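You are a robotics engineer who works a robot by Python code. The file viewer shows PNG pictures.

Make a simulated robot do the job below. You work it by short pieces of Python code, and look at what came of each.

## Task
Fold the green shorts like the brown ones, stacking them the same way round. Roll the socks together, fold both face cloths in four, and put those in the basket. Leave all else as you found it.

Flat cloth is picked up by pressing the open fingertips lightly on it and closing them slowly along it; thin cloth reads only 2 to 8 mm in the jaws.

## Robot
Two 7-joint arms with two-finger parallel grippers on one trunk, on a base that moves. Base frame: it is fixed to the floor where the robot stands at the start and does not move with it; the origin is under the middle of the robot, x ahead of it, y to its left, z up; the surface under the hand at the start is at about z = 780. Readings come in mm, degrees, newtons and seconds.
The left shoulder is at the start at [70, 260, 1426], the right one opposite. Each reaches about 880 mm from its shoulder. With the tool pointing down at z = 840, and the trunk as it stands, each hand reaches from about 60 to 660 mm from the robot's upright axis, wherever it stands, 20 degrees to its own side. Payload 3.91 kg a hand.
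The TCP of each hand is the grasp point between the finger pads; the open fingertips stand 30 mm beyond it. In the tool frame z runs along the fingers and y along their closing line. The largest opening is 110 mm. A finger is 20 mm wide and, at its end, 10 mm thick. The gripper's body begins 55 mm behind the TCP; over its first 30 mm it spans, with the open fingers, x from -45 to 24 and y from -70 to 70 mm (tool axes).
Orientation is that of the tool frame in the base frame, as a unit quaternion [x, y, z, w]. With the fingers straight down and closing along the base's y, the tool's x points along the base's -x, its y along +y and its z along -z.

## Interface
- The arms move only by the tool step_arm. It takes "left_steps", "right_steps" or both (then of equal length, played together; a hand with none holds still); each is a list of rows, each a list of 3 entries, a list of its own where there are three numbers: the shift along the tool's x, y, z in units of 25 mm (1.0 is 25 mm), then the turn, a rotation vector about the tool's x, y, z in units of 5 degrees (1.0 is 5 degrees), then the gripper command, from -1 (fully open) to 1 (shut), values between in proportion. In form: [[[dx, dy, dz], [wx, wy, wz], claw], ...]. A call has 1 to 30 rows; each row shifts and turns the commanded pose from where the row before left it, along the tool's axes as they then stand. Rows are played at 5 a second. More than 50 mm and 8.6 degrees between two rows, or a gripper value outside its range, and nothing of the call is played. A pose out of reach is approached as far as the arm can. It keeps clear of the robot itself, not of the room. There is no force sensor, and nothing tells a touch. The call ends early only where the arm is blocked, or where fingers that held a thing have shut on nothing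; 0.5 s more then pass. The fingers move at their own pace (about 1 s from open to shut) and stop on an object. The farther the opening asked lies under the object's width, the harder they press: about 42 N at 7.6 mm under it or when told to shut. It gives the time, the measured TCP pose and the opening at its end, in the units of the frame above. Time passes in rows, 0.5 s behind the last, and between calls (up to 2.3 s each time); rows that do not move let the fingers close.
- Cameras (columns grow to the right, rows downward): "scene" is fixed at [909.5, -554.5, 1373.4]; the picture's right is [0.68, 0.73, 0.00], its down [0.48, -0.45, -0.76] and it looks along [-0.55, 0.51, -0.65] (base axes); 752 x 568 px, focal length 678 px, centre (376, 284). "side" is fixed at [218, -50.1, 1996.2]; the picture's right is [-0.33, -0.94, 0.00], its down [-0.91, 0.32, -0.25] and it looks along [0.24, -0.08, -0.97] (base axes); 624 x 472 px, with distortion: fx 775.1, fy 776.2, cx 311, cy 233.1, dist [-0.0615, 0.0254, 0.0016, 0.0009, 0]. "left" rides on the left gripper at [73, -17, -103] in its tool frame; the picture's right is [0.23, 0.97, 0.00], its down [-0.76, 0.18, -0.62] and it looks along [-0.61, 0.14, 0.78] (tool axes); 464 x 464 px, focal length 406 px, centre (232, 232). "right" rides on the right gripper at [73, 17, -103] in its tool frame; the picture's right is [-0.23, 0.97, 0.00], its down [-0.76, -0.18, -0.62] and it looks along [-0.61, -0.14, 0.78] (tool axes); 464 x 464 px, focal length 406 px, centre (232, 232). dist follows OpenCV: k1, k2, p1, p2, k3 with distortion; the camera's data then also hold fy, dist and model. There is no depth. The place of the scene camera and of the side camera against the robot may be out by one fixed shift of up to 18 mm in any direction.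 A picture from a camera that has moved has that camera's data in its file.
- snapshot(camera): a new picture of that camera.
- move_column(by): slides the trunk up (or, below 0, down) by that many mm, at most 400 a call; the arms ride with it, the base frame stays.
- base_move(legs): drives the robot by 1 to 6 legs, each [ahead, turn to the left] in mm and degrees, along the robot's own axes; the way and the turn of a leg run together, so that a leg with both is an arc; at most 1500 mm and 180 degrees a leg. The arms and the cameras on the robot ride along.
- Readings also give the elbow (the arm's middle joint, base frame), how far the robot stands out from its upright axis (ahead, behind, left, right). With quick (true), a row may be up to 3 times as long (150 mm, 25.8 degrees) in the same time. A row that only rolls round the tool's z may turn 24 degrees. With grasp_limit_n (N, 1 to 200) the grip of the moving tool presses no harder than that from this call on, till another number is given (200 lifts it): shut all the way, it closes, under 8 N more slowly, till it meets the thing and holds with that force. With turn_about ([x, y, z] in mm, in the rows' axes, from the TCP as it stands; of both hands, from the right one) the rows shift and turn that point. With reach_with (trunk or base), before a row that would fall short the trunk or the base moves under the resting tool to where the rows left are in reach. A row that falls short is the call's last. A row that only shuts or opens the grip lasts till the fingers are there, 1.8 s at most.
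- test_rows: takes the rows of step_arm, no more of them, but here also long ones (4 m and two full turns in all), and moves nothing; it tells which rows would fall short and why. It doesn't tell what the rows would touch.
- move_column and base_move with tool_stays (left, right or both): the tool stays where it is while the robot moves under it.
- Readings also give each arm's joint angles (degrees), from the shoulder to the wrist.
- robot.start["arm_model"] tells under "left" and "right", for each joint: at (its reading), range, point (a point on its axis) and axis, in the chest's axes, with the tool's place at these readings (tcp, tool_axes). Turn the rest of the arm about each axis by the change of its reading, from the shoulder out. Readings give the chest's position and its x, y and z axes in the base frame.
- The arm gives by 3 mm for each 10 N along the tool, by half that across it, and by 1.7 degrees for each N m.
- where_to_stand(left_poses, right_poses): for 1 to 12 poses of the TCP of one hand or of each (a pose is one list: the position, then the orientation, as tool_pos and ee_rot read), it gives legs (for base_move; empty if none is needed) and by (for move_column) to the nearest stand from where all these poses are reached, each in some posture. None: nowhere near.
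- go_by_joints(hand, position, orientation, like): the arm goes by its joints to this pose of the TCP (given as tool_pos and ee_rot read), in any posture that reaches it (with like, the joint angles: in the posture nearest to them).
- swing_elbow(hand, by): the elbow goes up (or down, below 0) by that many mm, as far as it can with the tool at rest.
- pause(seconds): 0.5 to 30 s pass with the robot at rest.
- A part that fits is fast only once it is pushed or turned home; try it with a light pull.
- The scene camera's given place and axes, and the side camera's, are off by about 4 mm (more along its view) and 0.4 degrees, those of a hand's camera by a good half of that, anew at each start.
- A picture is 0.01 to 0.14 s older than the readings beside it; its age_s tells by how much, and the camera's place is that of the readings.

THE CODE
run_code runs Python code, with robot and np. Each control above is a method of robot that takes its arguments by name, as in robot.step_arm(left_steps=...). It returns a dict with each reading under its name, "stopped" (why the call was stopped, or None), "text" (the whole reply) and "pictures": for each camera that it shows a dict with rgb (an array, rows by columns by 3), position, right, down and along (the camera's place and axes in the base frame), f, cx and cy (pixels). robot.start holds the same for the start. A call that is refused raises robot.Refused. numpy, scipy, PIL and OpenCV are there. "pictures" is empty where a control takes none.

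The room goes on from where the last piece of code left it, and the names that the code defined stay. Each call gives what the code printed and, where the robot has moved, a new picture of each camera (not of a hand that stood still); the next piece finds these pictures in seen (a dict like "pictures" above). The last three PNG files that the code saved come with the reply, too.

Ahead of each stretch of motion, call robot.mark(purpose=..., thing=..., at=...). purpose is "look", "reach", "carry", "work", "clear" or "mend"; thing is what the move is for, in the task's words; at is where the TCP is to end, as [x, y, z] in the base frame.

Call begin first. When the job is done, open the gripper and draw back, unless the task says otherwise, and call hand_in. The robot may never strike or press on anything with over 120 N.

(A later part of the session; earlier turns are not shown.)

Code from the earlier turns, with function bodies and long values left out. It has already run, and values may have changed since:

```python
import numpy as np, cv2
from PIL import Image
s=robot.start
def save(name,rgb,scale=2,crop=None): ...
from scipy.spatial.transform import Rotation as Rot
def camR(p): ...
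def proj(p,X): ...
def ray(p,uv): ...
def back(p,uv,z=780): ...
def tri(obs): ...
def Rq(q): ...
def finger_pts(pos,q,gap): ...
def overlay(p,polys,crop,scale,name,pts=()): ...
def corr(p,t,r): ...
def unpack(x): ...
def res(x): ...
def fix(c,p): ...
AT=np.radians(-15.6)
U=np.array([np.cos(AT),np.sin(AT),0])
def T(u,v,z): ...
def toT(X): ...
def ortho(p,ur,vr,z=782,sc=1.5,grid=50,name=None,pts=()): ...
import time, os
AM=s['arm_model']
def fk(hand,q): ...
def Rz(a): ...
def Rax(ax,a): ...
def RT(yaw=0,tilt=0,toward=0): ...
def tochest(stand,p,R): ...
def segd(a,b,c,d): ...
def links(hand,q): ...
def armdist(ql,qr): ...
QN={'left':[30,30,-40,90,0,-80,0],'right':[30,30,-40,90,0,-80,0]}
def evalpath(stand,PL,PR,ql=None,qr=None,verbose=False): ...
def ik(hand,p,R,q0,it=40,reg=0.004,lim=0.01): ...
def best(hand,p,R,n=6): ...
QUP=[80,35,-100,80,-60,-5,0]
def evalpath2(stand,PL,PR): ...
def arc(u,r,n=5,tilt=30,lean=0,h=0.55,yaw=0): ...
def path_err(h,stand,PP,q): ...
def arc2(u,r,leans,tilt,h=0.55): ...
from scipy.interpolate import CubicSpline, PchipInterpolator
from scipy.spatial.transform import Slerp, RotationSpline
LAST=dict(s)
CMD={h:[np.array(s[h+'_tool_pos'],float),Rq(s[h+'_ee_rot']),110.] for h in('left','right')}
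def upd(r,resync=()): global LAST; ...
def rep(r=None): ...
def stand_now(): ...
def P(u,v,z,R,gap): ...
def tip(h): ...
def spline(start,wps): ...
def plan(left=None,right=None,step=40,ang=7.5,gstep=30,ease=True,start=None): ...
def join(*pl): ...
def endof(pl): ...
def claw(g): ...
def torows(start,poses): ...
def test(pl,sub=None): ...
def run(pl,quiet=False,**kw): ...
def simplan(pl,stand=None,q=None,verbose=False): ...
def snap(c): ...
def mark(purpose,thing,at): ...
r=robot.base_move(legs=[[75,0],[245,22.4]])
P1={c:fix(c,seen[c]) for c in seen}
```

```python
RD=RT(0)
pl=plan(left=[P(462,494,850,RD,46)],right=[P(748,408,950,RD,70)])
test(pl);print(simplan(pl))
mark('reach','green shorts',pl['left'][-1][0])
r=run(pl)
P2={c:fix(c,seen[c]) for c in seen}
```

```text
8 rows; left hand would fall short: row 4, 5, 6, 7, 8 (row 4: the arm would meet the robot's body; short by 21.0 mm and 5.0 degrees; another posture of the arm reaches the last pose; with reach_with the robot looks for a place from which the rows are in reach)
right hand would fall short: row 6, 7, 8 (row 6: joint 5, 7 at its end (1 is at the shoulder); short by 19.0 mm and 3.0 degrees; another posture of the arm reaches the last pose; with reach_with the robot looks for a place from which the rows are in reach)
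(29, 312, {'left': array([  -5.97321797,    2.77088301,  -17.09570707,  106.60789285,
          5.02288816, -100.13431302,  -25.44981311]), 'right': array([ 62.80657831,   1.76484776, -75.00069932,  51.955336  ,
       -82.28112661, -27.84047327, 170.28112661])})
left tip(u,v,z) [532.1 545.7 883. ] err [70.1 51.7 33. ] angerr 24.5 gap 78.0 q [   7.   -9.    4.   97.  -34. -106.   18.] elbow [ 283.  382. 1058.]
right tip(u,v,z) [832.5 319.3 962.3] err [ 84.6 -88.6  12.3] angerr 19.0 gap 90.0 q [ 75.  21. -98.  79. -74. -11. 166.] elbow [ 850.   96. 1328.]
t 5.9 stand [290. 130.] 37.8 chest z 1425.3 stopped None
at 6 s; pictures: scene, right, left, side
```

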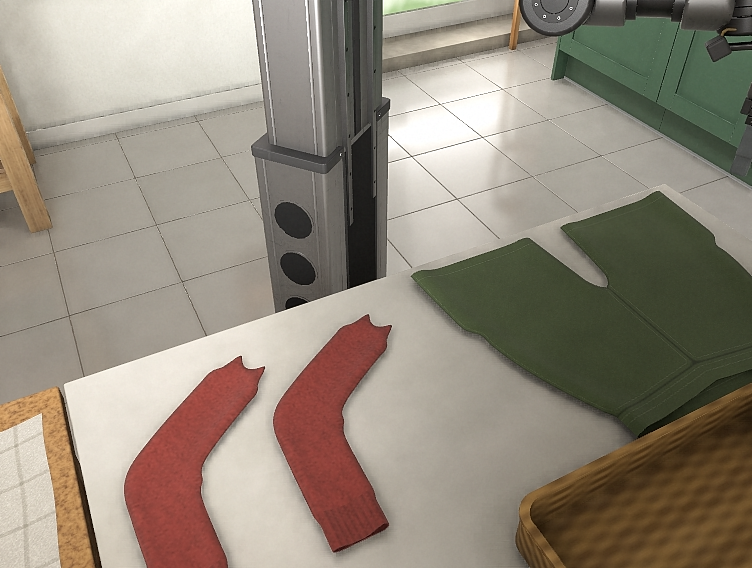

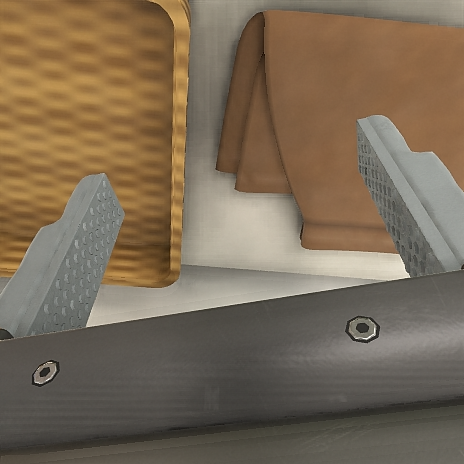

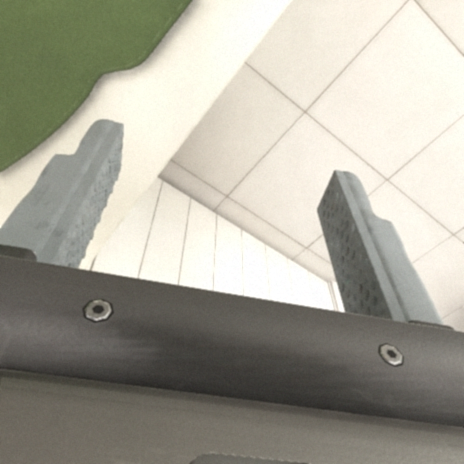

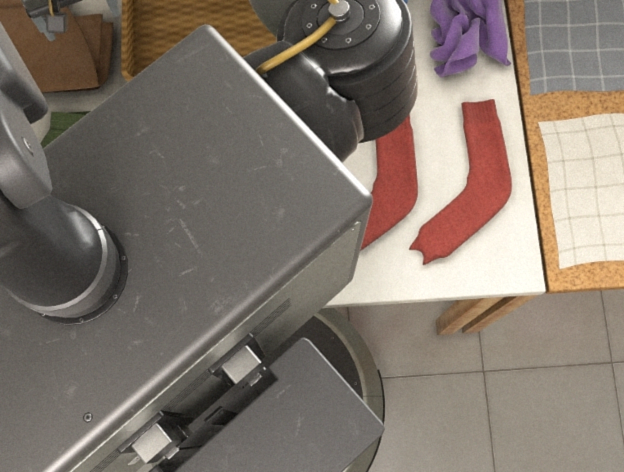

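```python
print(r['text'])
upd(r,['left','right']);CMD['left'][2]=78;CMD['right'][2]=90
t=robot.test_rows(left_steps=[[[0,0,0],[0,0,0],claw(78)]],right_steps=[[[0,0,0],[0,0,0],claw(90)]]);print(t)
ortho(P2['right'],(760,1100),(150,600),z=795,sc=2.5,name='a.png')
```

```text
t: 5.9
left_tool_pos: [659.2, 382.5, 913.0]
left_ee_rot: [-0.078, 0.997, 0.0, 0.0]
left_finger_gap: 78.0
left_joint angles: [7.2, -8.6, 3.5, 96.8, -34.3, -106.2, 17.6]
left_elbow: [375.0, 292.0, 1058.0]
left hand out of reach, approached as far as the arm can: row 4 (row 4: the arm would meet the robot's body; short by 21.0 mm and 5.0 degrees)
right_tool_pos: [887.8, 83.7, 992.3]
right_ee_rot: [-0.03, 1.0, 0.0, -0.002]
right_finger_gap: 90.0
right_joint angles: [75.2, 21.3, -98.4, 79.3, -73.8, -10.8, 166.3]
right_elbow: [845.0, -136.0, 1328.0]
left joints allow a turn about the tool's z of: [0.0, -210.0]
right joints allow a turn about the tool's z of: [10.0, -360.0]
trunk travel left (down, up): [-936.0, 4.0]
robot x, y, heading: [314.5, 46.7, 22.2]
stands out: [620.0, 280.0, 330.0, 440.0]
chest position: [316.6, 47.4, 1425.3]
chest axes: [[0.9257, 0.3783, -0.0003], [-0.3783, 0.9257, -0.0006], [0.0001, 0.0007, 1.0]]
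{'stopped': None, 'text': 'every row is in reach', 'every row is in reach': '', 'pictures': {}}
at 6 s; pictures: scene, side, a.png
```

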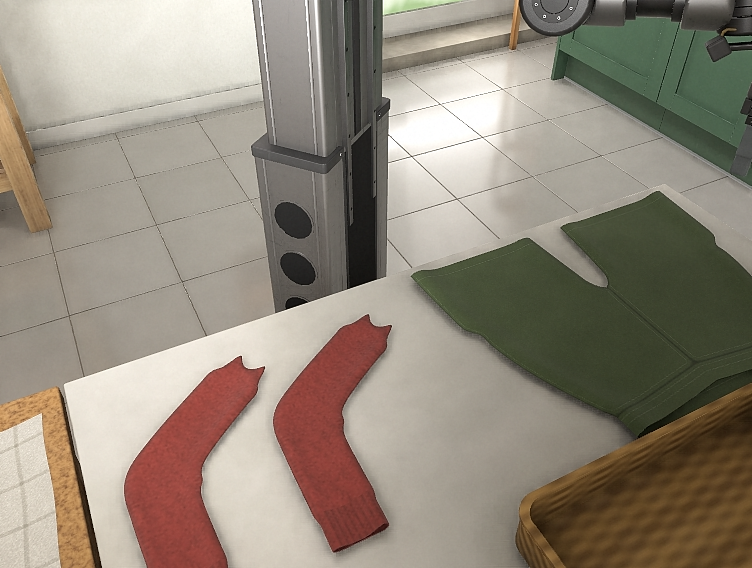

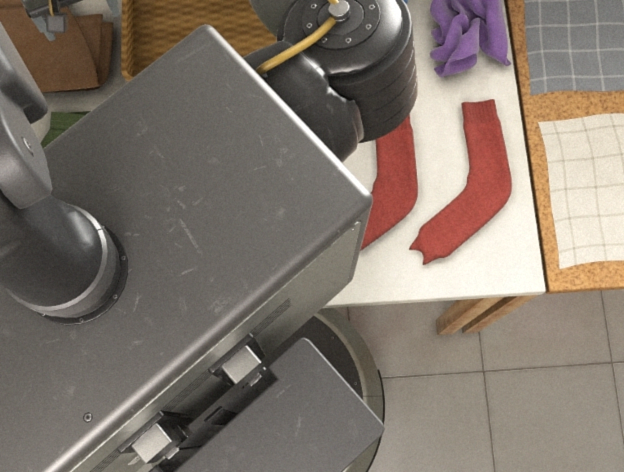

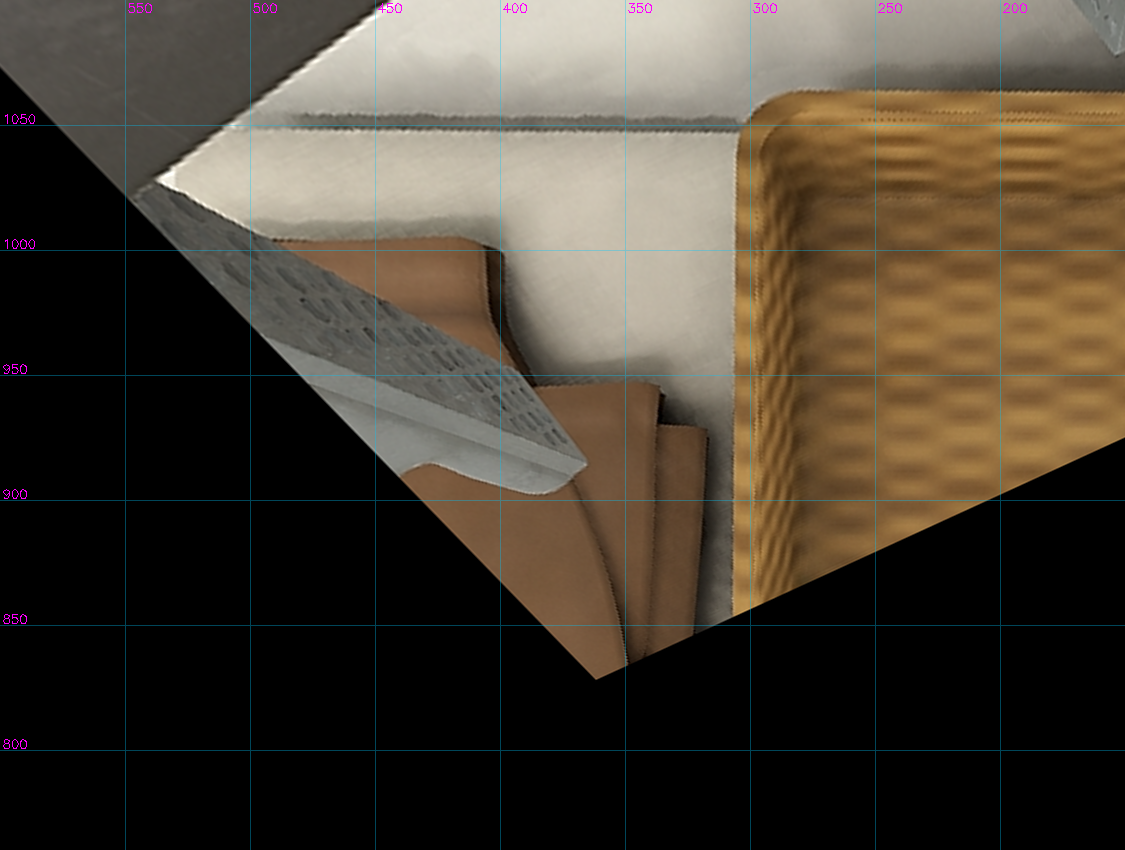

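```python
P2={c:snap(c) for c in('left','right')}
ortho(P2['right'],(760,1100),(150,600),z=795,sc=2.5,name='a.png')
def sweep(hand,p,R,stand=None,q0=None,show=True,ds=14):
    stand=stand or stand_now();pc,Rc=tochest(stand,p,R);rg=np.array(AM[hand]['range'])
    q,e,a,_=best(hand,pc,Rc,10) if q0 is None else ik(hand,pc,Rc,q0)
    if e>2 or a>1: print('no posture',e,a);return []
    out=[q]
    for sg in(1,-1):
        qq=q.copy();prev=None;l=[]
        for k in range(40):
            Pp,Rr,pts,axs=fk(hand,qq);J=np.vstack([np.cross(axs,Pp-pts).T/300,axs.T]);n=np.linalg.svd(J)[2][-1]
            if prev is None: n=n*sg*np.sign(n[2])
            elif n@prev<0:n=-n
            prev=n;q2,e,a,_=ik(hand,pc,Rc,qq+ds*n,reg=0.002,lim=0)
            if e>1.5 or np.linalg.norm(q2-qq)<ds*.3:break
            qq=q2;l.append(qq)
        out=out+l if sg==1 else l[::-1]+out
    if show:
        for q in out: print('  ',q.round().astype(int),'elbow',fk(hand,q)[2][3].round().astype(int),'margin',int(min((q-rg[:,0]).min(),(rg[:,1]-q).min())))
    return out
for nm,h,po in[('L start','left',P(462,494,780,RD,0)),('L mid','left',P(462,290,900,RT(0,15,180),0)),('L end','left',P(462,85,795,Rax(U,20)@RD,0)),('R start','right',P(748,408,780,RD,0)),('R end','right',P(748,165,795,Rax(U,25)@RD,0))]:
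    print(nm);sweep(h,po[0],po[1],ds=22)
```

```text
L start
   [   2  -19   -2   84   79  -71 -114] elbow [ 111  136 -356] margin 3
   [   0  -12  -13   85   77  -78 -101] elbow [ 101  177 -369] margin 6
   [ -1  -6 -20  87  69 -83 -86] elbow [  91  209 -375] margin 15
   [ -3  -3 -22  89  55 -86 -70] elbow [  79  231 -378] margin 20
   [ -4  -1 -22  91  39 -87 -56] elbow [  69  245 -379] margin 22
   [ -6   1 -19  93  23 -87 -41] elbow [  62  255 -379] margin 23
   [ -6   1 -16  93   6 -87 -28] elbow [  59  261 -379] margin 24
   [ -6   2 -13  93 -11 -87 -14] elbow [  61  266 -379] margin 24
   [ -5   2 -10  92 -27 -87   0] elbow [  68  270 -379] margin 25
   [ -3   3  -8  91 -44 -86  14] elbow [  81  275 -379] margin 25
   [  0   4  -8  88 -59 -85  29] elbow [  98  284 -378] margin 25
   [  3   7 -12  86 -72 -82  45] elbow [ 120  299 -374] margin 12
   [  7  11 -20  84 -78 -77  60] elbow [ 146  324 -366] margin 5
   [ 13  17 -33  84 -79 -69  72] elbow [ 176  354 -352] margin 4
   [ 19  22 -48  85 -76 -60  81] elbow [ 209  380 -332] margin 7
   [ 27  25 -64  86 -71 -52  90] elbow [ 245  397 -308] margin 12
   [ 36  27 -80  87 -66 -45  98] elbow [ 281  404 -281] margin 18
   [ 45  26 -96  88 -59 -39 105] elbow [ 316  401 -252] margin 25
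   [  53   24 -112   90  -52  -33  113] elbow [ 350  387 -222] margin 32
   [  61   19 -127   91  -43  -28  121] elbow [ 381  362 -192] margin 20
   [  68   13 -142   92  -34  -23  130] elbow [ 406  326 -164] margin 5
L mid
   [  35   10 -125  120   82  -98    8] elbow [ 273  298 -319] margin 1
   [  30   14 -116  121   69  -97   11] elbow [ 244  322 -332] margin 15
   [  23   17 -105  121   52  -95   17] elbow [ 208  342 -344] margin 19
   [ 16  19 -94 122  35 -94  22] elbow [ 172  354 -353] margin 20
   [ 10  19 -83 122  19 -94  28] elbow [ 136  357 -361] margin 21
   [  3  18 -72 122   2 -94  34] elbow [ 101  351 -367] margin 21
   [ -2  16 -61 122 -15 -94  40] elbow [  69  336 -372] margin 21
   [ -8  12 -51 122 -32 -94  46] elbow [  40  313 -375] margin 20
   [-12   6 -41 121 -50 -95  52] elbow [  15  282 -375] margin 19
   [-15   0 -31 121 -67 -96  57] elbow [  -5  242 -372] margin 17
   [-18  -7 -22 120 -82 -98  61] elbow [ -19  201 -364] margin 1
L end
   [   5  -21 -105   60   19  -98   46] elbow [  94   95 -341] margin 1
   [   6  -21 -102   61    4  -98   58] elbow [  98   98 -342] margin 2
   [  6 -21 -98  60 -13 -98  71] elbow [ 102   96 -341] margin 1
R start
   [  57  -11 -114   25  -54    0  170] elbow [ 370 -163 -210] margin 1
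   [  55  -11 -106   22  -56   -5  163] elbow [ 367 -161 -214] margin 8
   [ 53 -10 -91  19 -57 -16 152] elbow [ 364 -164 -220] margin 13
   [ 51  -8 -76  20 -56 -28 143] elbow [ 362 -177 -228] margin 14
   [ 47  -6 -62  24 -54 -40 133] elbow [ 354 -193 -242] margin 16
   [ 43  -5 -49  29 -50 -52 123] elbow [ 340 -204 -261] margin 18
   [ 38  -5 -38  35 -43 -62 111] elbow [ 320 -209 -281] margin 18
   [ 33  -6 -30  40 -33 -69  98] elbow [ 298 -205 -298] margin 17
   [ 30  -8 -25  44 -20 -73  83] elbow [ 279 -196 -310] margin 15
   [ 27 -10 -22  46  -6 -75  67] elbow [ 266 -182 -316] margin 12
   [ 27 -13 -19  46   9 -75  52] elbow [ 260 -166 -315] margin 10
   [ 27 -16 -15  43  23 -72  37] elbow [ 260 -147 -308] margin 6
   [ 29 -20  -9  39  35 -68  22] elbow [ 268 -127 -295] margin 3
   [ 30 -21  -6  37  39 -65  17] elbow [ 272 -120 -289] margin 1
R end
   [  64   38 -145   97    9  -24  167] elbow [ 337 -477 -160] margin 1
   [  58   43 -133   97    2  -24  161] elbow [ 308 -499 -173] margin 10
   [  49   47 -117   97   -6  -24  155] elbow [ 272 -518 -192] margin 17
   [  39   49 -100   97  -14  -25  148] elbow [ 237 -527 -212] margin 23
   [ 29  50 -83  96 -21 -26 142] elbow [ 204 -528 -233] margin 29
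   [ 19  48 -66  96 -28 -28 136] elbow [ 171 -522 -256] margin 36
   [ 10  44 -50  95 -35 -31 129] elbow [ 138 -507 -280] margin 42
   [  2  38 -34  95 -43 -34 122] elbow [ 107 -482 -306] margin 40
   [ -3  31 -18  94 -51 -39 114] elbow [  81 -445 -331] margin 32
   [ -6  22  -4  93 -59 -45 105] elbow [  63 -398 -354] margin 25
   [ -7  12  10  91 -66 -52  95] elbow [  57 -344 -370] margin 18
   [ -5   2  24  90 -72 -60  85] elbow [  63 -289 -378] margin 12
   [ -2  -6  37  90 -75 -68  74] elbow [  80 -237 -379] margin 9
   [  2 -14  49  90 -74 -75  61] elbow [ 101 -193 -372] margin 9
   [  5 -19  58  91 -67 -80  46] elbow [ 117 -159 -363] margin 3
   [  6 -21  60  92 -62 -81  39] elbow [ 122 -148 -359] margin 1
at 6 s; pictures: a.png
```

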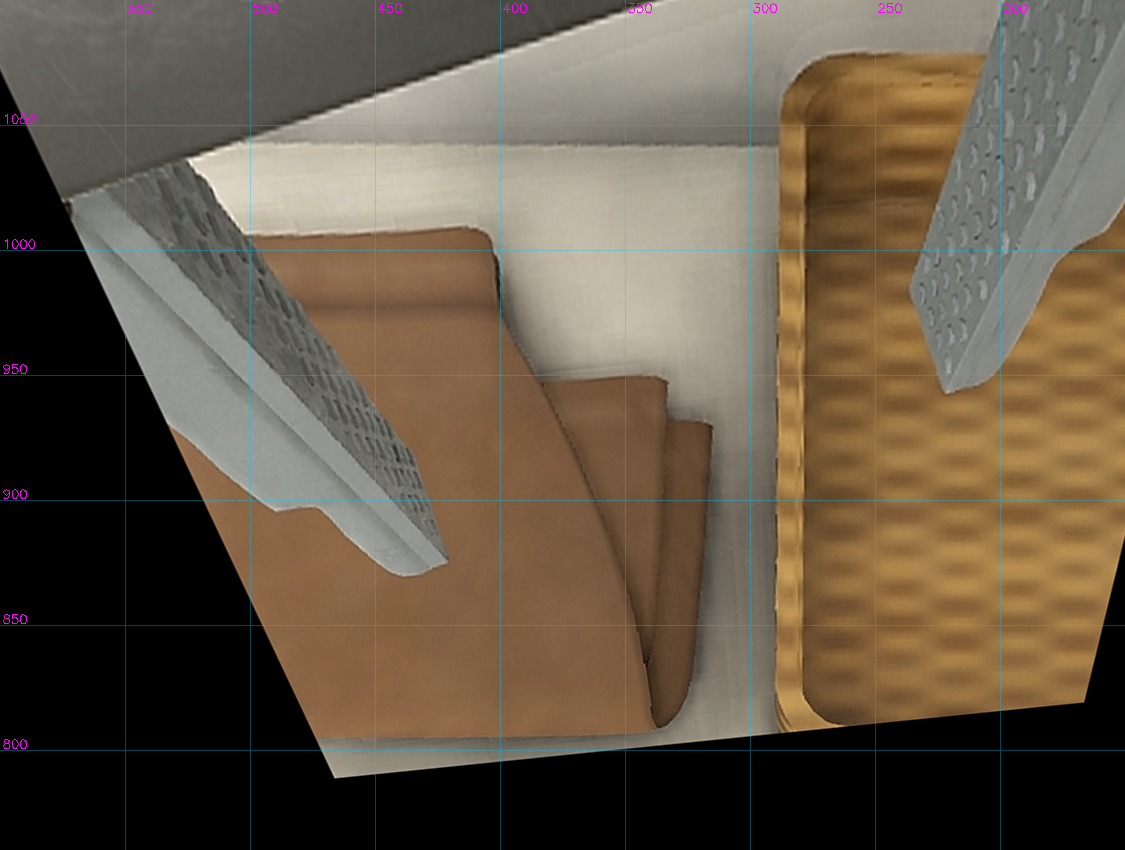

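```python
def score(hand,q):
    rg=np.array(AM[hand]['range']);el=fk(hand,q)[2][3]
    m=min((q-rg[:,0]).min(),(rg[:,1]-q).min(),q[5]+108,q[3]-12)
    return min(m,max(abs(el[1])-150,el[0]-220)/3)
def bestscore(hand,po,st):
    pc,Rc=tochest(st,po[0],po[1])
    for q0 in(QN[hand],QUP,[10,0,-90,90,0,-90,50]):
        q,e,a,_=ik(hand,pc,Rc,q0,reg=0.001,lim=0.003)
        if e<1.5 and a<.7:break
    else: return -int(e+3*a)
    return int(max(score(hand,q) for q in sweep(hand,po[0],po[1],st,q,False,ds=25)))
PO=[('left',P(470,494,780,RD,0)),('left',P(470,150,880,Rax(U,10)@RT(0,10,180),0)),('left',P(470,88,795,Rax(U,20)@RD,0)),('right',P(748,408,780,RT(0,15,180),0))]
rs=[];t0=time.time()
for d in(0,50,100,150):
    for hd in(15,25,38,50):
        for zc in(1425,1375,1325):
            st=(290-.79*d,130-.613*d,hd,zc);sc=[bestscore(h,po,st) for h,po in PO];rs.append((min(sc),d,hd,zc,sc))
rs.sort(key=lambda r:-r[0])
for r_ in rs[:14]:print(r_)
print(time.time()-t0)
```

```text
(-7, 0, 50, 1375, [12, -4, -7, 23])
(-9, 0, 25, 1425, [31, 0, -9, 1])
(-11, 50, 25, 1375, [11, -10, -3, -11])
(-12, 50, 50, 1375, [14, -1, -12, 28])
(-13, 150, 38, 1325, [7, -13, -7, -6])
(-14, 50, 38, 1375, [11, -4, -14, 19])
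(-14, 100, 38, 1375, [13, -2, -14, 11])
(-15, 0, 38, 1375, [11, -6, -15, 22])
(-15, 0, 50, 1425, [28, 4, -15, 33])
(-17, 100, 50, 1325, [7, -10, -17, 24])
(-18, 0, 25, 1375, [12, -18, -7, 8])
(-18, 0, 38, 1425, [27, 2, -18, 21])
(-18, 50, 38, 1425, [30, 4, -18, 14])
(-19, 100, 50, 1375, [24, 1, -19, 30])
7.514792442321777
at 6 s; pictures: none, as the robot has not moved
```

```python
PO=[('left',P(465,290,900,RT(0,15,180),0)),('right',P(748,290,870,RT(0,10,180),0)),('left',P(465,150,880,Rax(U,10)@RT(0,10,180),0)),('left',P(465,88,795,Rax(U,25)@RD,0)),('right',P(748,165,795,Rax(U,25)@RD,0)),
('left',P(575,275,780,RD,0)),('right',P(575,100,780,RD,0)),('left',P(900,520,1000,RT(0,20,180),0)),('right',P(900,345,1000,RT(0,20,180),0)),('left',P(805,520,830,RT(0,40,180),0)),('right',P(805,345,830,RT(0,40,180),0))]
for u0,v0 in[(290,130),(240,105),(190,80)]:
    for hd in(-10,0,10,20):
        st=(u0,v0,hd,1425);print(st,[bestscore(h,po,st) for h,po in PO])
```

```text
(290, 130, -10, 1425) [8, -54, -3, -1, 14, 24, 21, 7, -132, 51, -94]
(290, 130, 0, 1425) [9, -2, -4, 0, 29, 22, 22, 10, -69, 55, -48]
(290, 130, 10, 1425) [12, 10, -3, -4, 39, 21, 22, 32, 1, 63, -2]
(290, 130, 20, 1425) [13, 16, -1, -12, 40, 24, 22, 32, 13, 52, 14]
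(240, 105, -10, 1425) [8, -95, -3, -1, -10, 22, 16, 11, -174, 60, -135]
(240, 105, 0, 1425) [10, -41, -2, 0, 18, 24, 21, 32, -108, 65, -86]
(240, 105, 10, 1425) [14, 5, -1, 0, 34, 22, 23, 34, -40, 57, -38]
(240, 105, 20, 1425) [15, 16, 0, -11, 38, 23, 21, 22, 8, 44, 5]
(190, 80, -10, 1425) [9, -139, -1, 0, -59, 25, 10, 32, -219, 61, -179]
(190, 80, 0, 1425) [13, -82, 0, 1, -7, 28, 19, 35, -153, 52, -127]
(190, 80, 10, 1425) [16, -22, 1, 1, 23, 29, 22, 25, -85, 41, -77]
(190, 80, 20, 1425) [14, 11, 3, -11, 39, 24, 23, -24, -26, 21, -32]
at 6 s; pictures: none, as the robot has not moved
```

```python
def tt(pl):
    n=len(next(iter(pl.values())));k=int(np.ceil(n/30));idx=sorted(set(list(range(k-1,n,k))+[n-1]))
    return robot.test_rows(**{h+'_steps':torows(CMD[h],[v[i] for i in idx]) for h,v in pl.items()})['text']
p,R,g=CMD['left']
for nm,d in[('up',T(0,0,40)),('down',T(0,0,-40)),('near',T(-60,0,0)),('right',T(0,-100,0)),('rightdown',T(0,-200,-60)),('left',T(0,60,0))]:
    print(nm,tt(plan(left=[(p+d,R,g)],step=20)))
print('A',tt(plan(left=[P(490,520,830,RT(12),60),P(462,494,800,RD,46)])))
print('B',tt(plan(left=[P(462,494,830,RT(0,10,180),46),P(462,494,785,RD,46)])))
print('C',tt(plan(left=[P(462,494,830,RT(0,10,180),46),P(462,494,785,RD,46),P(462,430,860,RT(0,15,180),46),P(462,290,900,RT(0,20,180),0),P(465,150,870,RT(0,10,180),0),P(465,88,795,RD,0)])))
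print('R1',tt(plan(right=[P(770,380,880,RT(12,10,180),60),P(748,408,820,RT(0,5,180),46),P(748,408,785,RD,46)])))
print('R2',tt(plan(right=[P(770,380,880,RT(15,10,180),60),P(748,408,820,RT(10,10,180),46),P(748,408,785,RT(0,10,180),46)])))
print('R3',tt(plan(right=[P(748,408,820,RT(15,0,180),46),P(748,408,785,RT(5,0,180),46)])))
for z in(1500,1550): print([np.round(Rz(-22.2)@(back(P1['side'],uv,z)-np.array([316.6,47.4,1425]))) for uv in[(210,26),(372,197),(305,338),(385,420)]])
```

```text
up left hand would fall short: row 1, 2, 3, 4 (row 1: the arm would meet the robot's body; short by 7.0 mm and 0.0 degrees; another posture of the arm reaches the last pose; with reach_with the robot looks for a place from which the rows are in reach)
down every row is in reach
near left hand would fall short: row 1, 2, 3, 4, 5 (row 1: the arm would meet the robot's body; short by 7.0 mm and 0.0 degrees; another posture of the arm reaches the last pose; with reach_with the robot looks for a place from which the rows are in reach)
right every row is in reach
rightdown every row is in reach
left left hand would fall short: row 1, 2, 3, 4, 5 (row 1: the arm would meet the robot's body; short by 6.0 mm and 0.0 degrees; another posture of the arm reaches the last pose; with reach_with the robot looks for a place from which the rows are in reach)
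A every row is in reach
B every row is in reach
C left hand would fall short: row 18, 19 (row 18: the arm would meet the robot's body; short by 10.0 mm and 1.0 degrees; the last pose is in reach with the trunk moved by -750.0 mm; with reach_with the robot looks for a place from which the rows are in reach)
R1 every row is in reach
R2 every row is in reach
R3 every row is in reach
[array([ 128., -176.,   75.]), array([ -39., -176.,   75.]), array([-79., -82.,  75.]), array([-149.,  -86.,   75.])]
[array([ 102., -163.,  125.]), array([ -48., -163.,  125.]), array([-84., -79., 125.]), array([-147.,  -82.,  125.])]
at 6 s; pictures: scene, side
```

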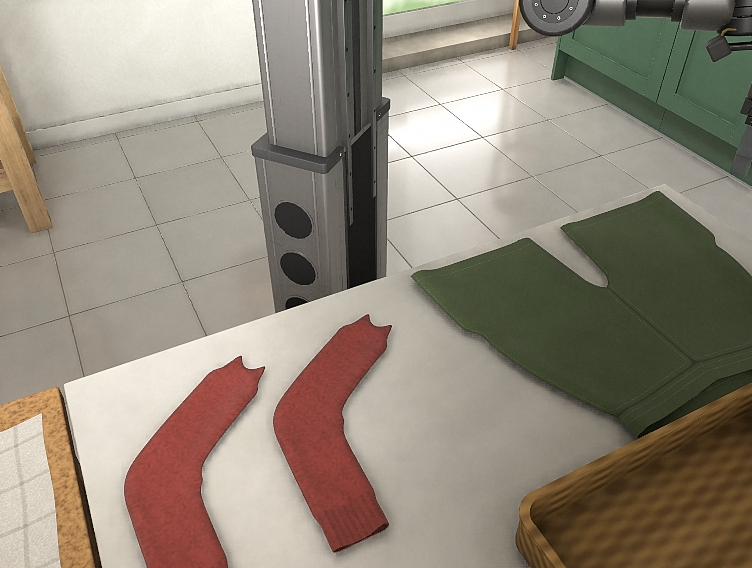

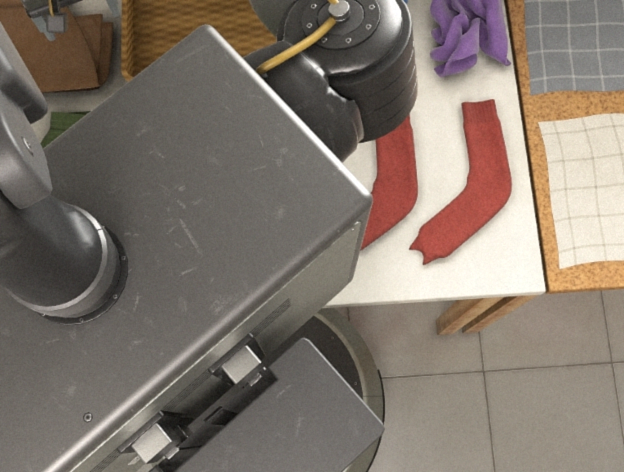

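```python
def run(pl,quiet=False,check=True,**kw):
    n=len(next(iter(pl.values())));r=None
    if check:
        t=tt(pl)
        if 'every row is in reach' not in t or 'fall short' in t: raise RuntimeError('not run: '+t)
    k=int(np.ceil(n/30));cuts=np.round(np.linspace(0,n,k+1)).astype(int)
    for a,b in zip(cuts[:-1],cuts[1:]):
        r=robot.step_arm(**{h+'_steps':torows(CMD[h],v[a:b]) for h,v in pl.items()},**kw)
        for h,v in pl.items(): CMD[h]=list(v[b-1])
        upd(r)
        if r['stopped'] or 'out of reach' in r['text']:
            print('STOPPED',r['text']);upd(r,list(pl));rep(r);raise RuntimeError('ended early')
    if not quiet: rep(r)
    return r
def hold(n,**g): return {h:[(CMD[h][0],CMD[h][1],g[h])]*n for h in g}
pl=plan(left=[P(490,515,835,RT(10),56),P(462,494,808,RD,46)],right=[P(770,385,875,RT(12,10,180),60),P(750,408,812,RT(0,5,180),46)])
mark('reach','green shorts',pl['left'][-1][0])
r=run(pl)
Pn={c:snap(c) for c in('left','right')}
a=ortho(Pn['left'],(400,600),(400,580),z=784,sc=4,grid=20,pts=[(462,494-23),(462,494+23)])
b=ortho(Pn['right'],(690,890),(320,500),z=784,sc=4,grid=20,pts=[(750,408-23),(750,408+23)])
Image.fromarray(np.hstack([a,b])).save('a.png')
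```

```text
left tip(u,v,z) [461. 493. 808.] err [-0.9 -1.   0. ] angerr 0.4 gap 45.1 q [ -4.  -2.  -1.  96. -48. -93.  11.] elbow [ 198.  368. 1046.]
right tip(u,v,z) [751.4 407.9 811.9] err [ 1.2 -0.1 -0.1] angerr 0.4 gap 46.1 q [ 53.  -2. -84.  41. -62. -33. 161.] elbow [ 720.  189. 1203.]
t 8.0 stand [290. 130.] 37.8 chest z 1425.5 stopped None
at 8 s; pictures: scene, right, left, side, a.png
```

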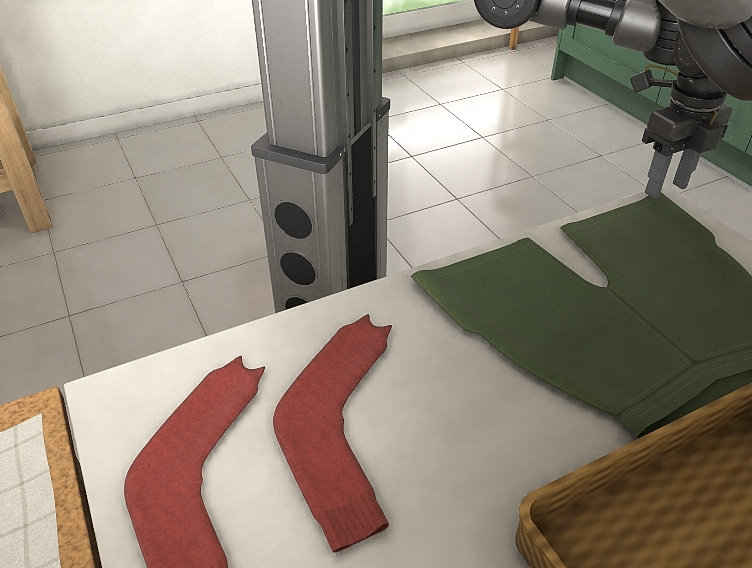

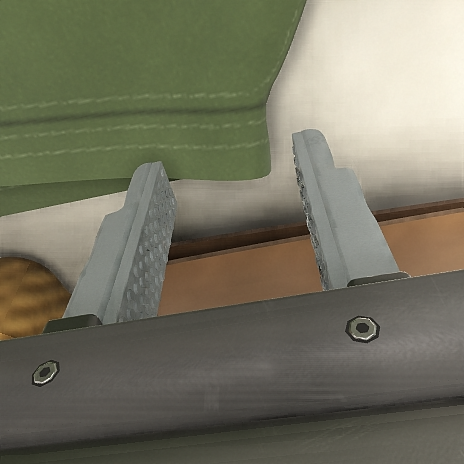

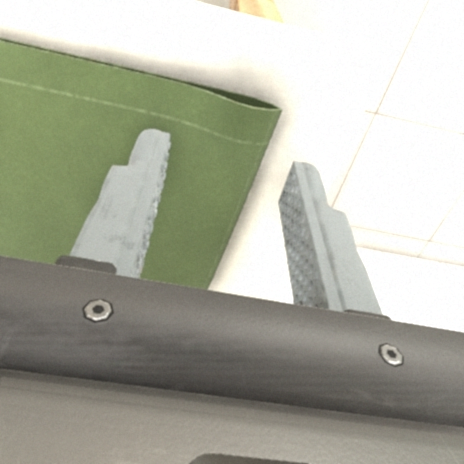

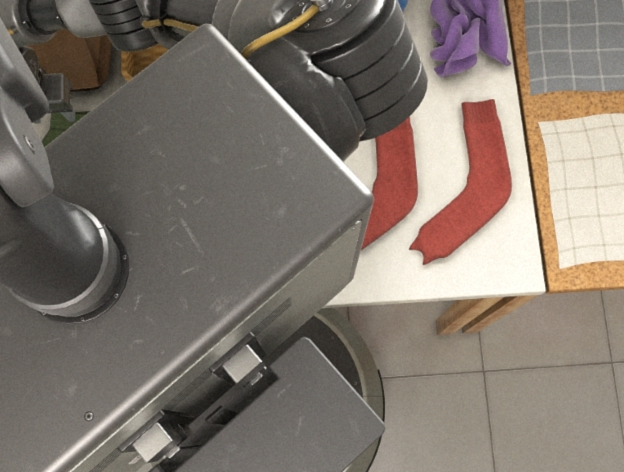

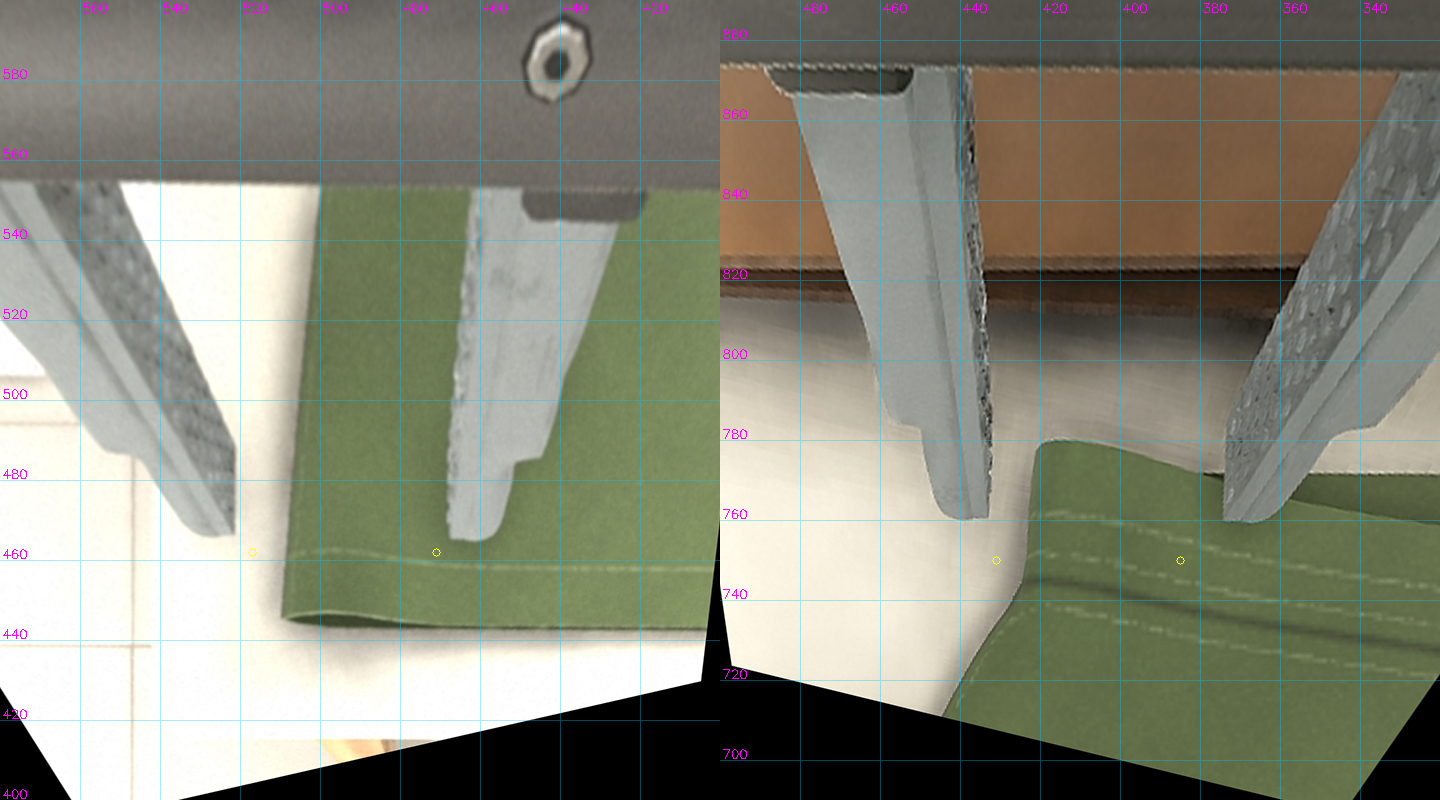

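```python
pl=plan(left=[P(463,491.5,788,RD,46),P(463,491,779,RD,46)],right=[P(750,407,788,RD,46),P(750,407,779,RD,46)],step=[15,5],ease=False)
mark('reach','green shorts',pl['left'][-1][0])
r=run(pl)
```

```text
left tip(u,v,z) [462.6 490.1 781.9] err [-0.3 -0.9  2.9] angerr 0.2 gap 44.9 q [ -3.   2.  -8.  91. -45. -87.  15.] elbow [ 190.  396. 1046.]
right tip(u,v,z) [751.2 407.7 782.9] err [1.1 0.7 3.9] angerr 0.3 gap 46.1 q [ 52.  -9. -79.  19. -56. -25. 144.] elbow [ 686.  216. 1202.]
t 9.4 stand [290. 129.] 37.8 chest z 1425.2 stopped None
at 9 s; pictures: scene, right, left, side
```

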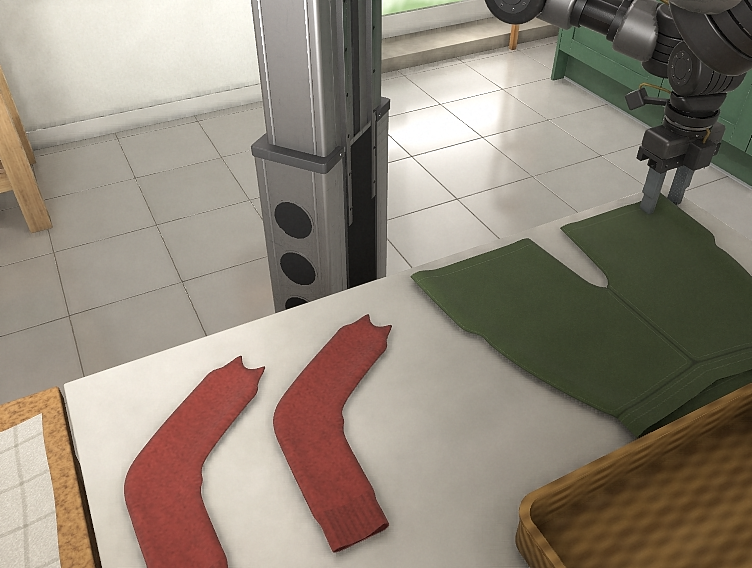

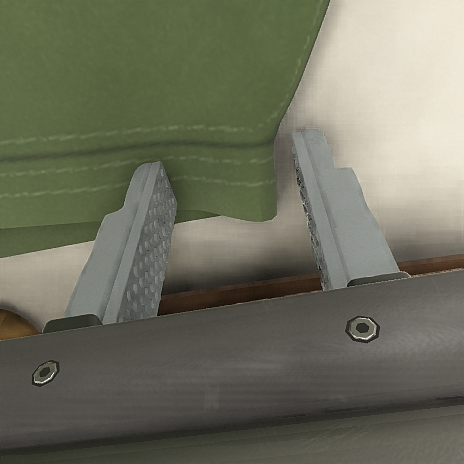

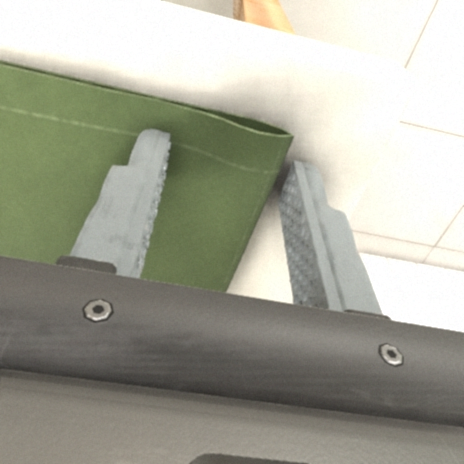

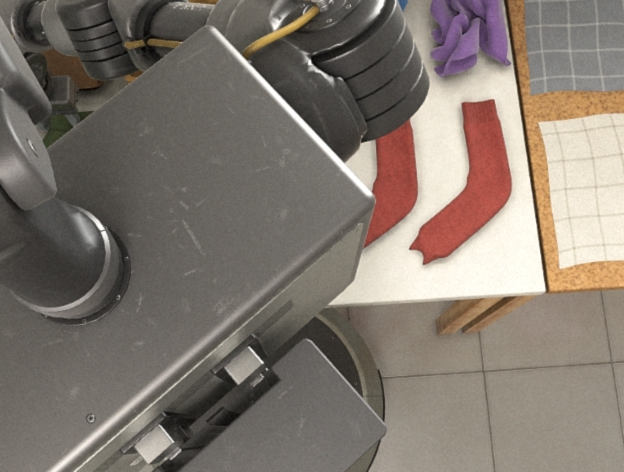

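```python
mark('work','green shorts',CMD['left'][0])
pl=plan(left=[P(463,491,780.5,RD,0)],right=[P(750,407,781,RD,0)],gstep=8,ease=False)
r=run(pl)
```

```text
left tip(u,v,z) [462.5 489.7 782.1] err [-0.5 -1.2  1.6] angerr 0.3 gap 3.4 q [ -3.   2.  -8.  91. -45. -87.  15.] elbow [ 189.  393. 1046.]
right tip(u,v,z) [750.5 408.6 783.2] err [0.5 1.6 2.2] angerr 0.0 gap 6.0 q [ 52.  -9. -79.  20. -57. -25. 144.] elbow [ 686.  216. 1201.]
t 12.2 stand [290. 129.] 37.8 chest z 1425.1 stopped None
at 12 s; pictures: scene, right, left, side
```

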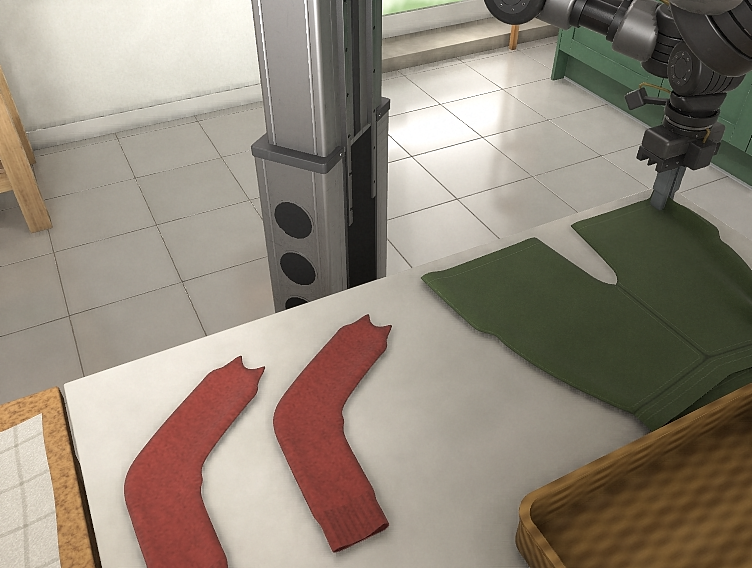

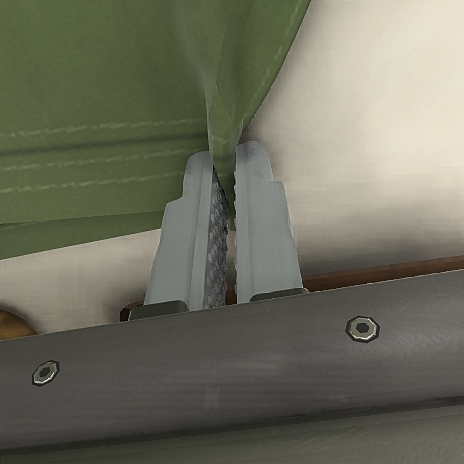

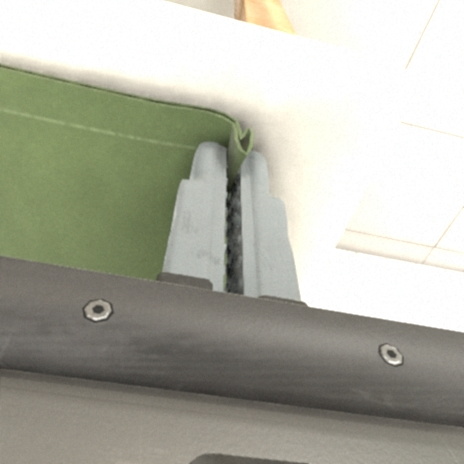

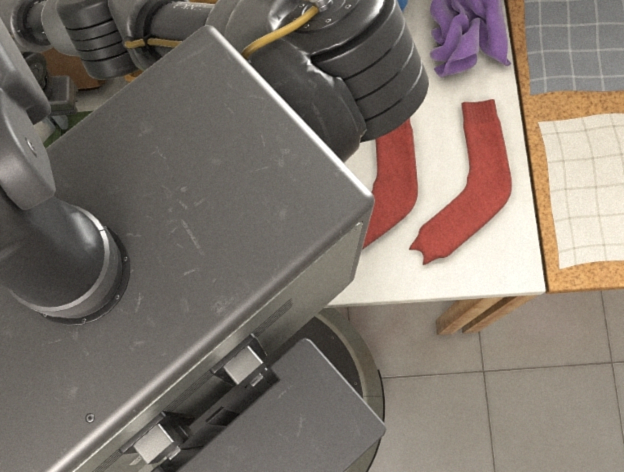

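```python
def S(c): return fix(c,seen[c])
ortho(S('scene'),(400,820),(40,560),z=784,sc=2.5,name='a.png')
a=cv2.resize(seen['left']['rgb'][70:230,150:310],None,fx=5,fy=5,interpolation=cv2.INTER_CUBIC)
b=cv2.resize(seen['right']['rgb'][70:250,150:310][:160],None,fx=5,fy=5,interpolation=cv2.INTER_CUBIC)
Image.fromarray(np.hstack([a,b])).save('b.png')
```

```text
at 12 s; pictures: a.png, b.png
```

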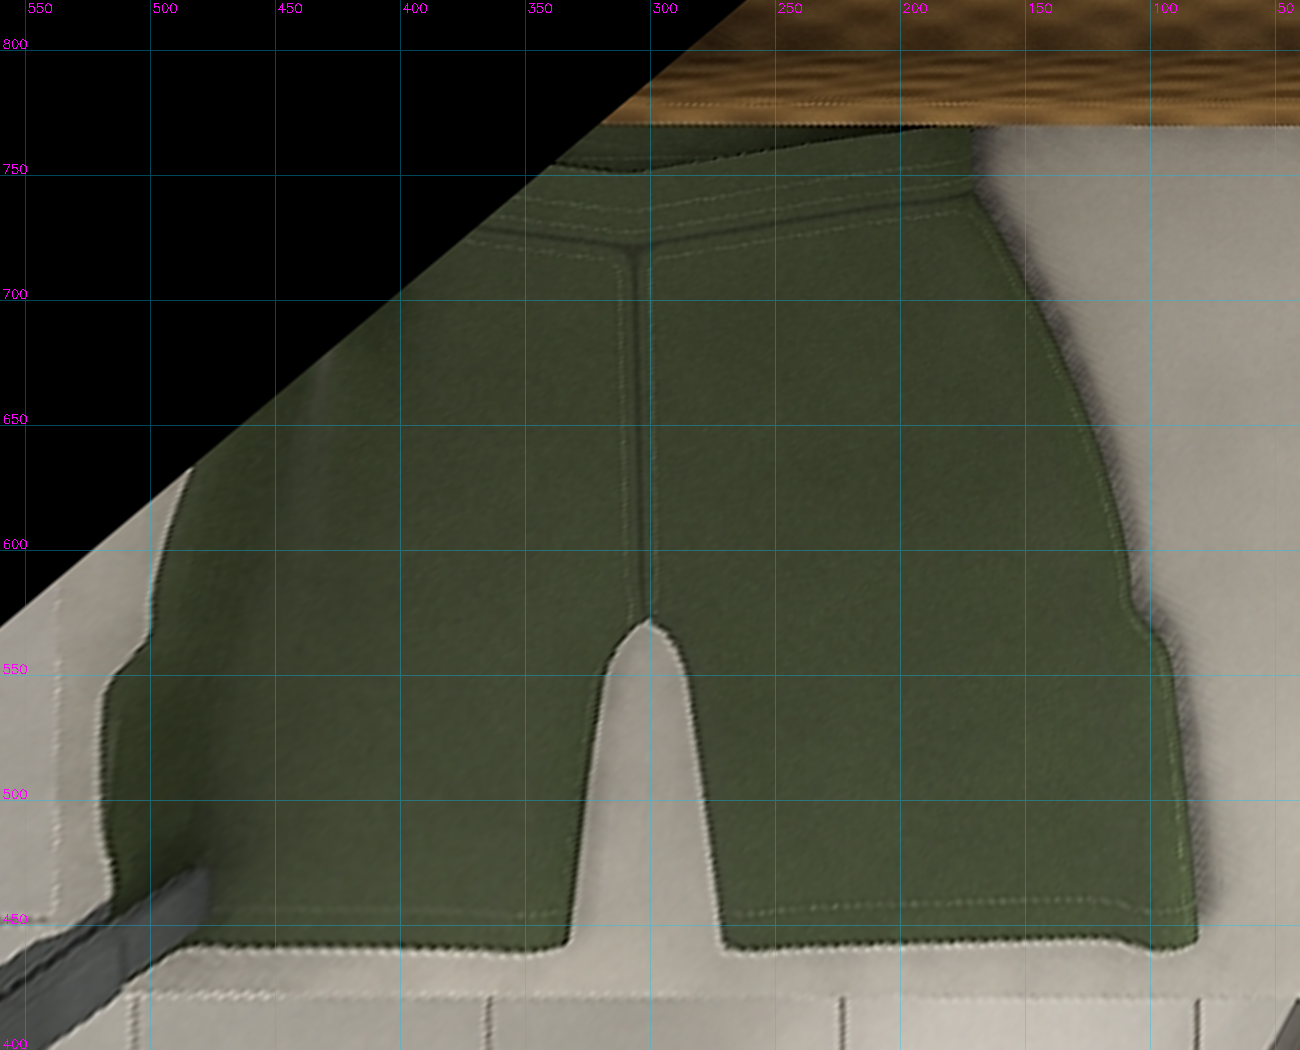

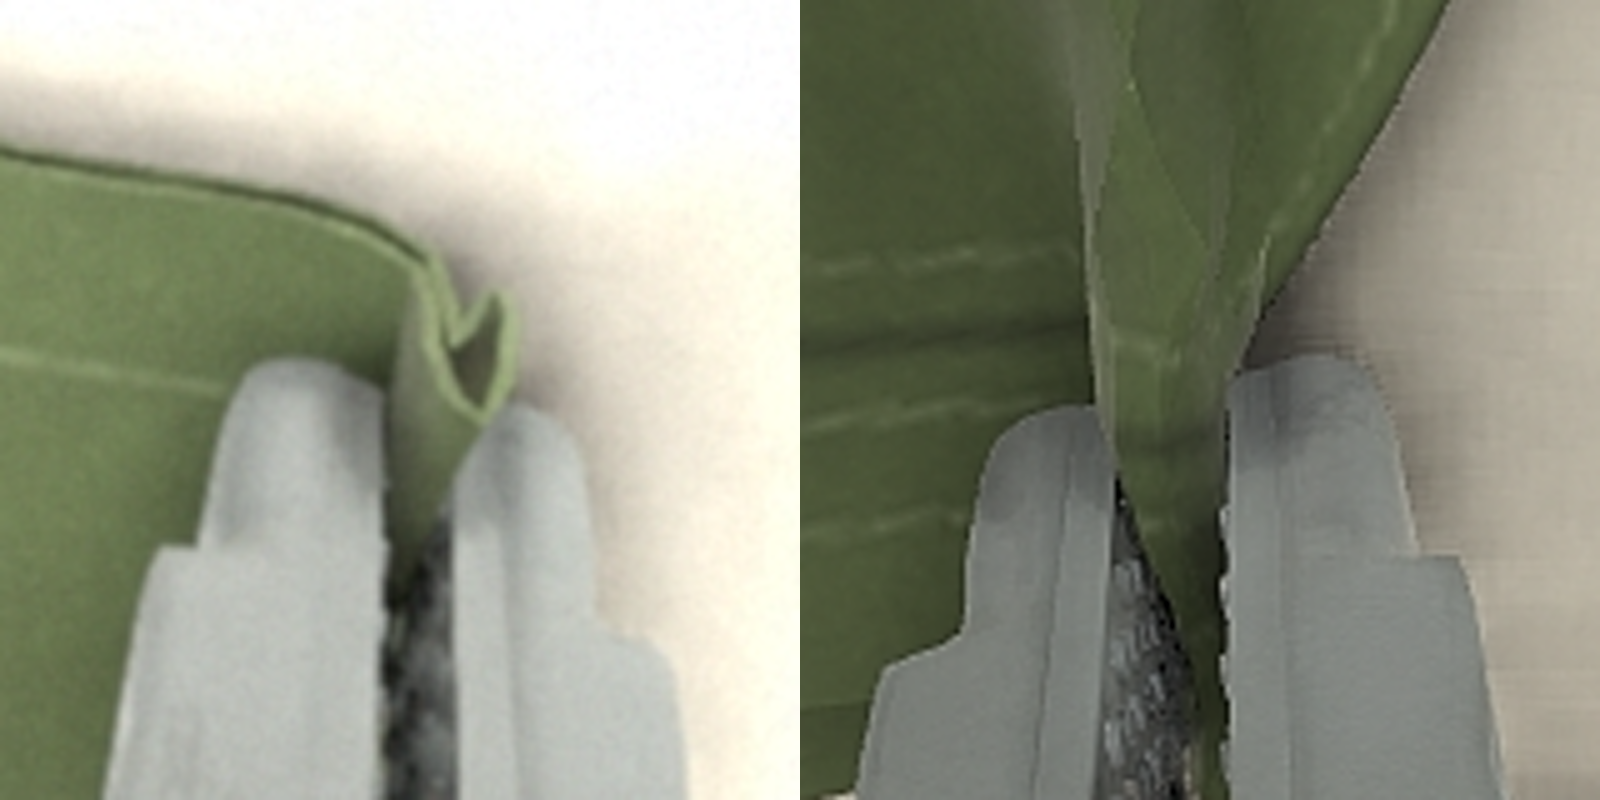

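```python
def foldarc(a,b,ts,h,leans,tilt,zend=795,z0=783):
    out=[]
    for t,le in zip(ts,leans):
        w=(1-np.cos(np.pi*t))/2;uv=np.array(a)*(1-w)+np.array(b)*w
        r_=np.linalg.norm(np.array(a)-b)/2
        out.append(P(uv[0],uv[1],z0+(zend-z0)*w+h*r_*np.sin(np.pi*t),Rax(U,tilt*t**1.5)@RT(0,le,180),0))
    return out
ts=np.arange(1,9)/8
for h in(.8,.7):
  for tilt in(0,15,30):
    L=foldarc((463,491),(468,108),ts,h,[5,15,20,22,20,12,5,0],tilt);R_=foldarc((750,407),(755,204),ts,h,[3,6,8,8,8,6,3,0],30)
    print(h,tilt,tt(plan(left=L,right=R_,step=30)))
```

```text
0.8 0 left hand would fall short: row 20 (row 20: the arm would meet the robot's body; short by 7.0 mm and 1.0 degrees; the last pose is in reach with the trunk moved by -800.0 mm; with reach_with the robot looks for a place from which the rows are in reach)
0.8 15 left hand would fall short: row 17, 18, 19, 20 (row 17: the arm would meet the robot's body; short by 10.0 mm and 1.0 degrees; no clear posture reaches the last pose from here; it does with the tool turned by [-29.0, 8.0, 0.0] degrees about the base axes; with reach_with the robot looks for a place from which the rows are in reach)
0.8 30 left hand would fall short: row 14, 15, 16, 17, 18, 19, 20 (row 14: joint 6 at its end (1 is at the shoulder); short by 8.0 mm and 1.0 degrees; no clear posture reaches the last pose from here; with reach_with the robot looks for a place from which the rows are in reach)
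0.7 0 left hand would fall short: row 19 (row 19: the arm would meet the robot's body; short by 6.0 mm and 1.0 degrees; the last pose is in reach with the trunk moved by -800.0 mm; with reach_with the robot looks for a place from which the rows are in reach)
0.7 15 left hand would fall short: row 17, 18, 19 (row 17: the arm would meet the robot's body; short by 29.0 mm and 4.0 degrees; no clear posture reaches the last pose from here; it does with the tool turned by [-29.0, 8.0, 0.0] degrees about the base axes; with reach_with the robot looks for a place from which the rows are in reach)
0.7 30 left hand would fall short: row 15, 16, 17, 18, 19 (row 15: the arm would meet the robot's body; short by 12.0 mm and 2.0 degrees; no clear posture reaches the last pose from here; with reach_with the robot looks for a place from which the rows are in reach)
at 12 s; pictures: scene, side
```

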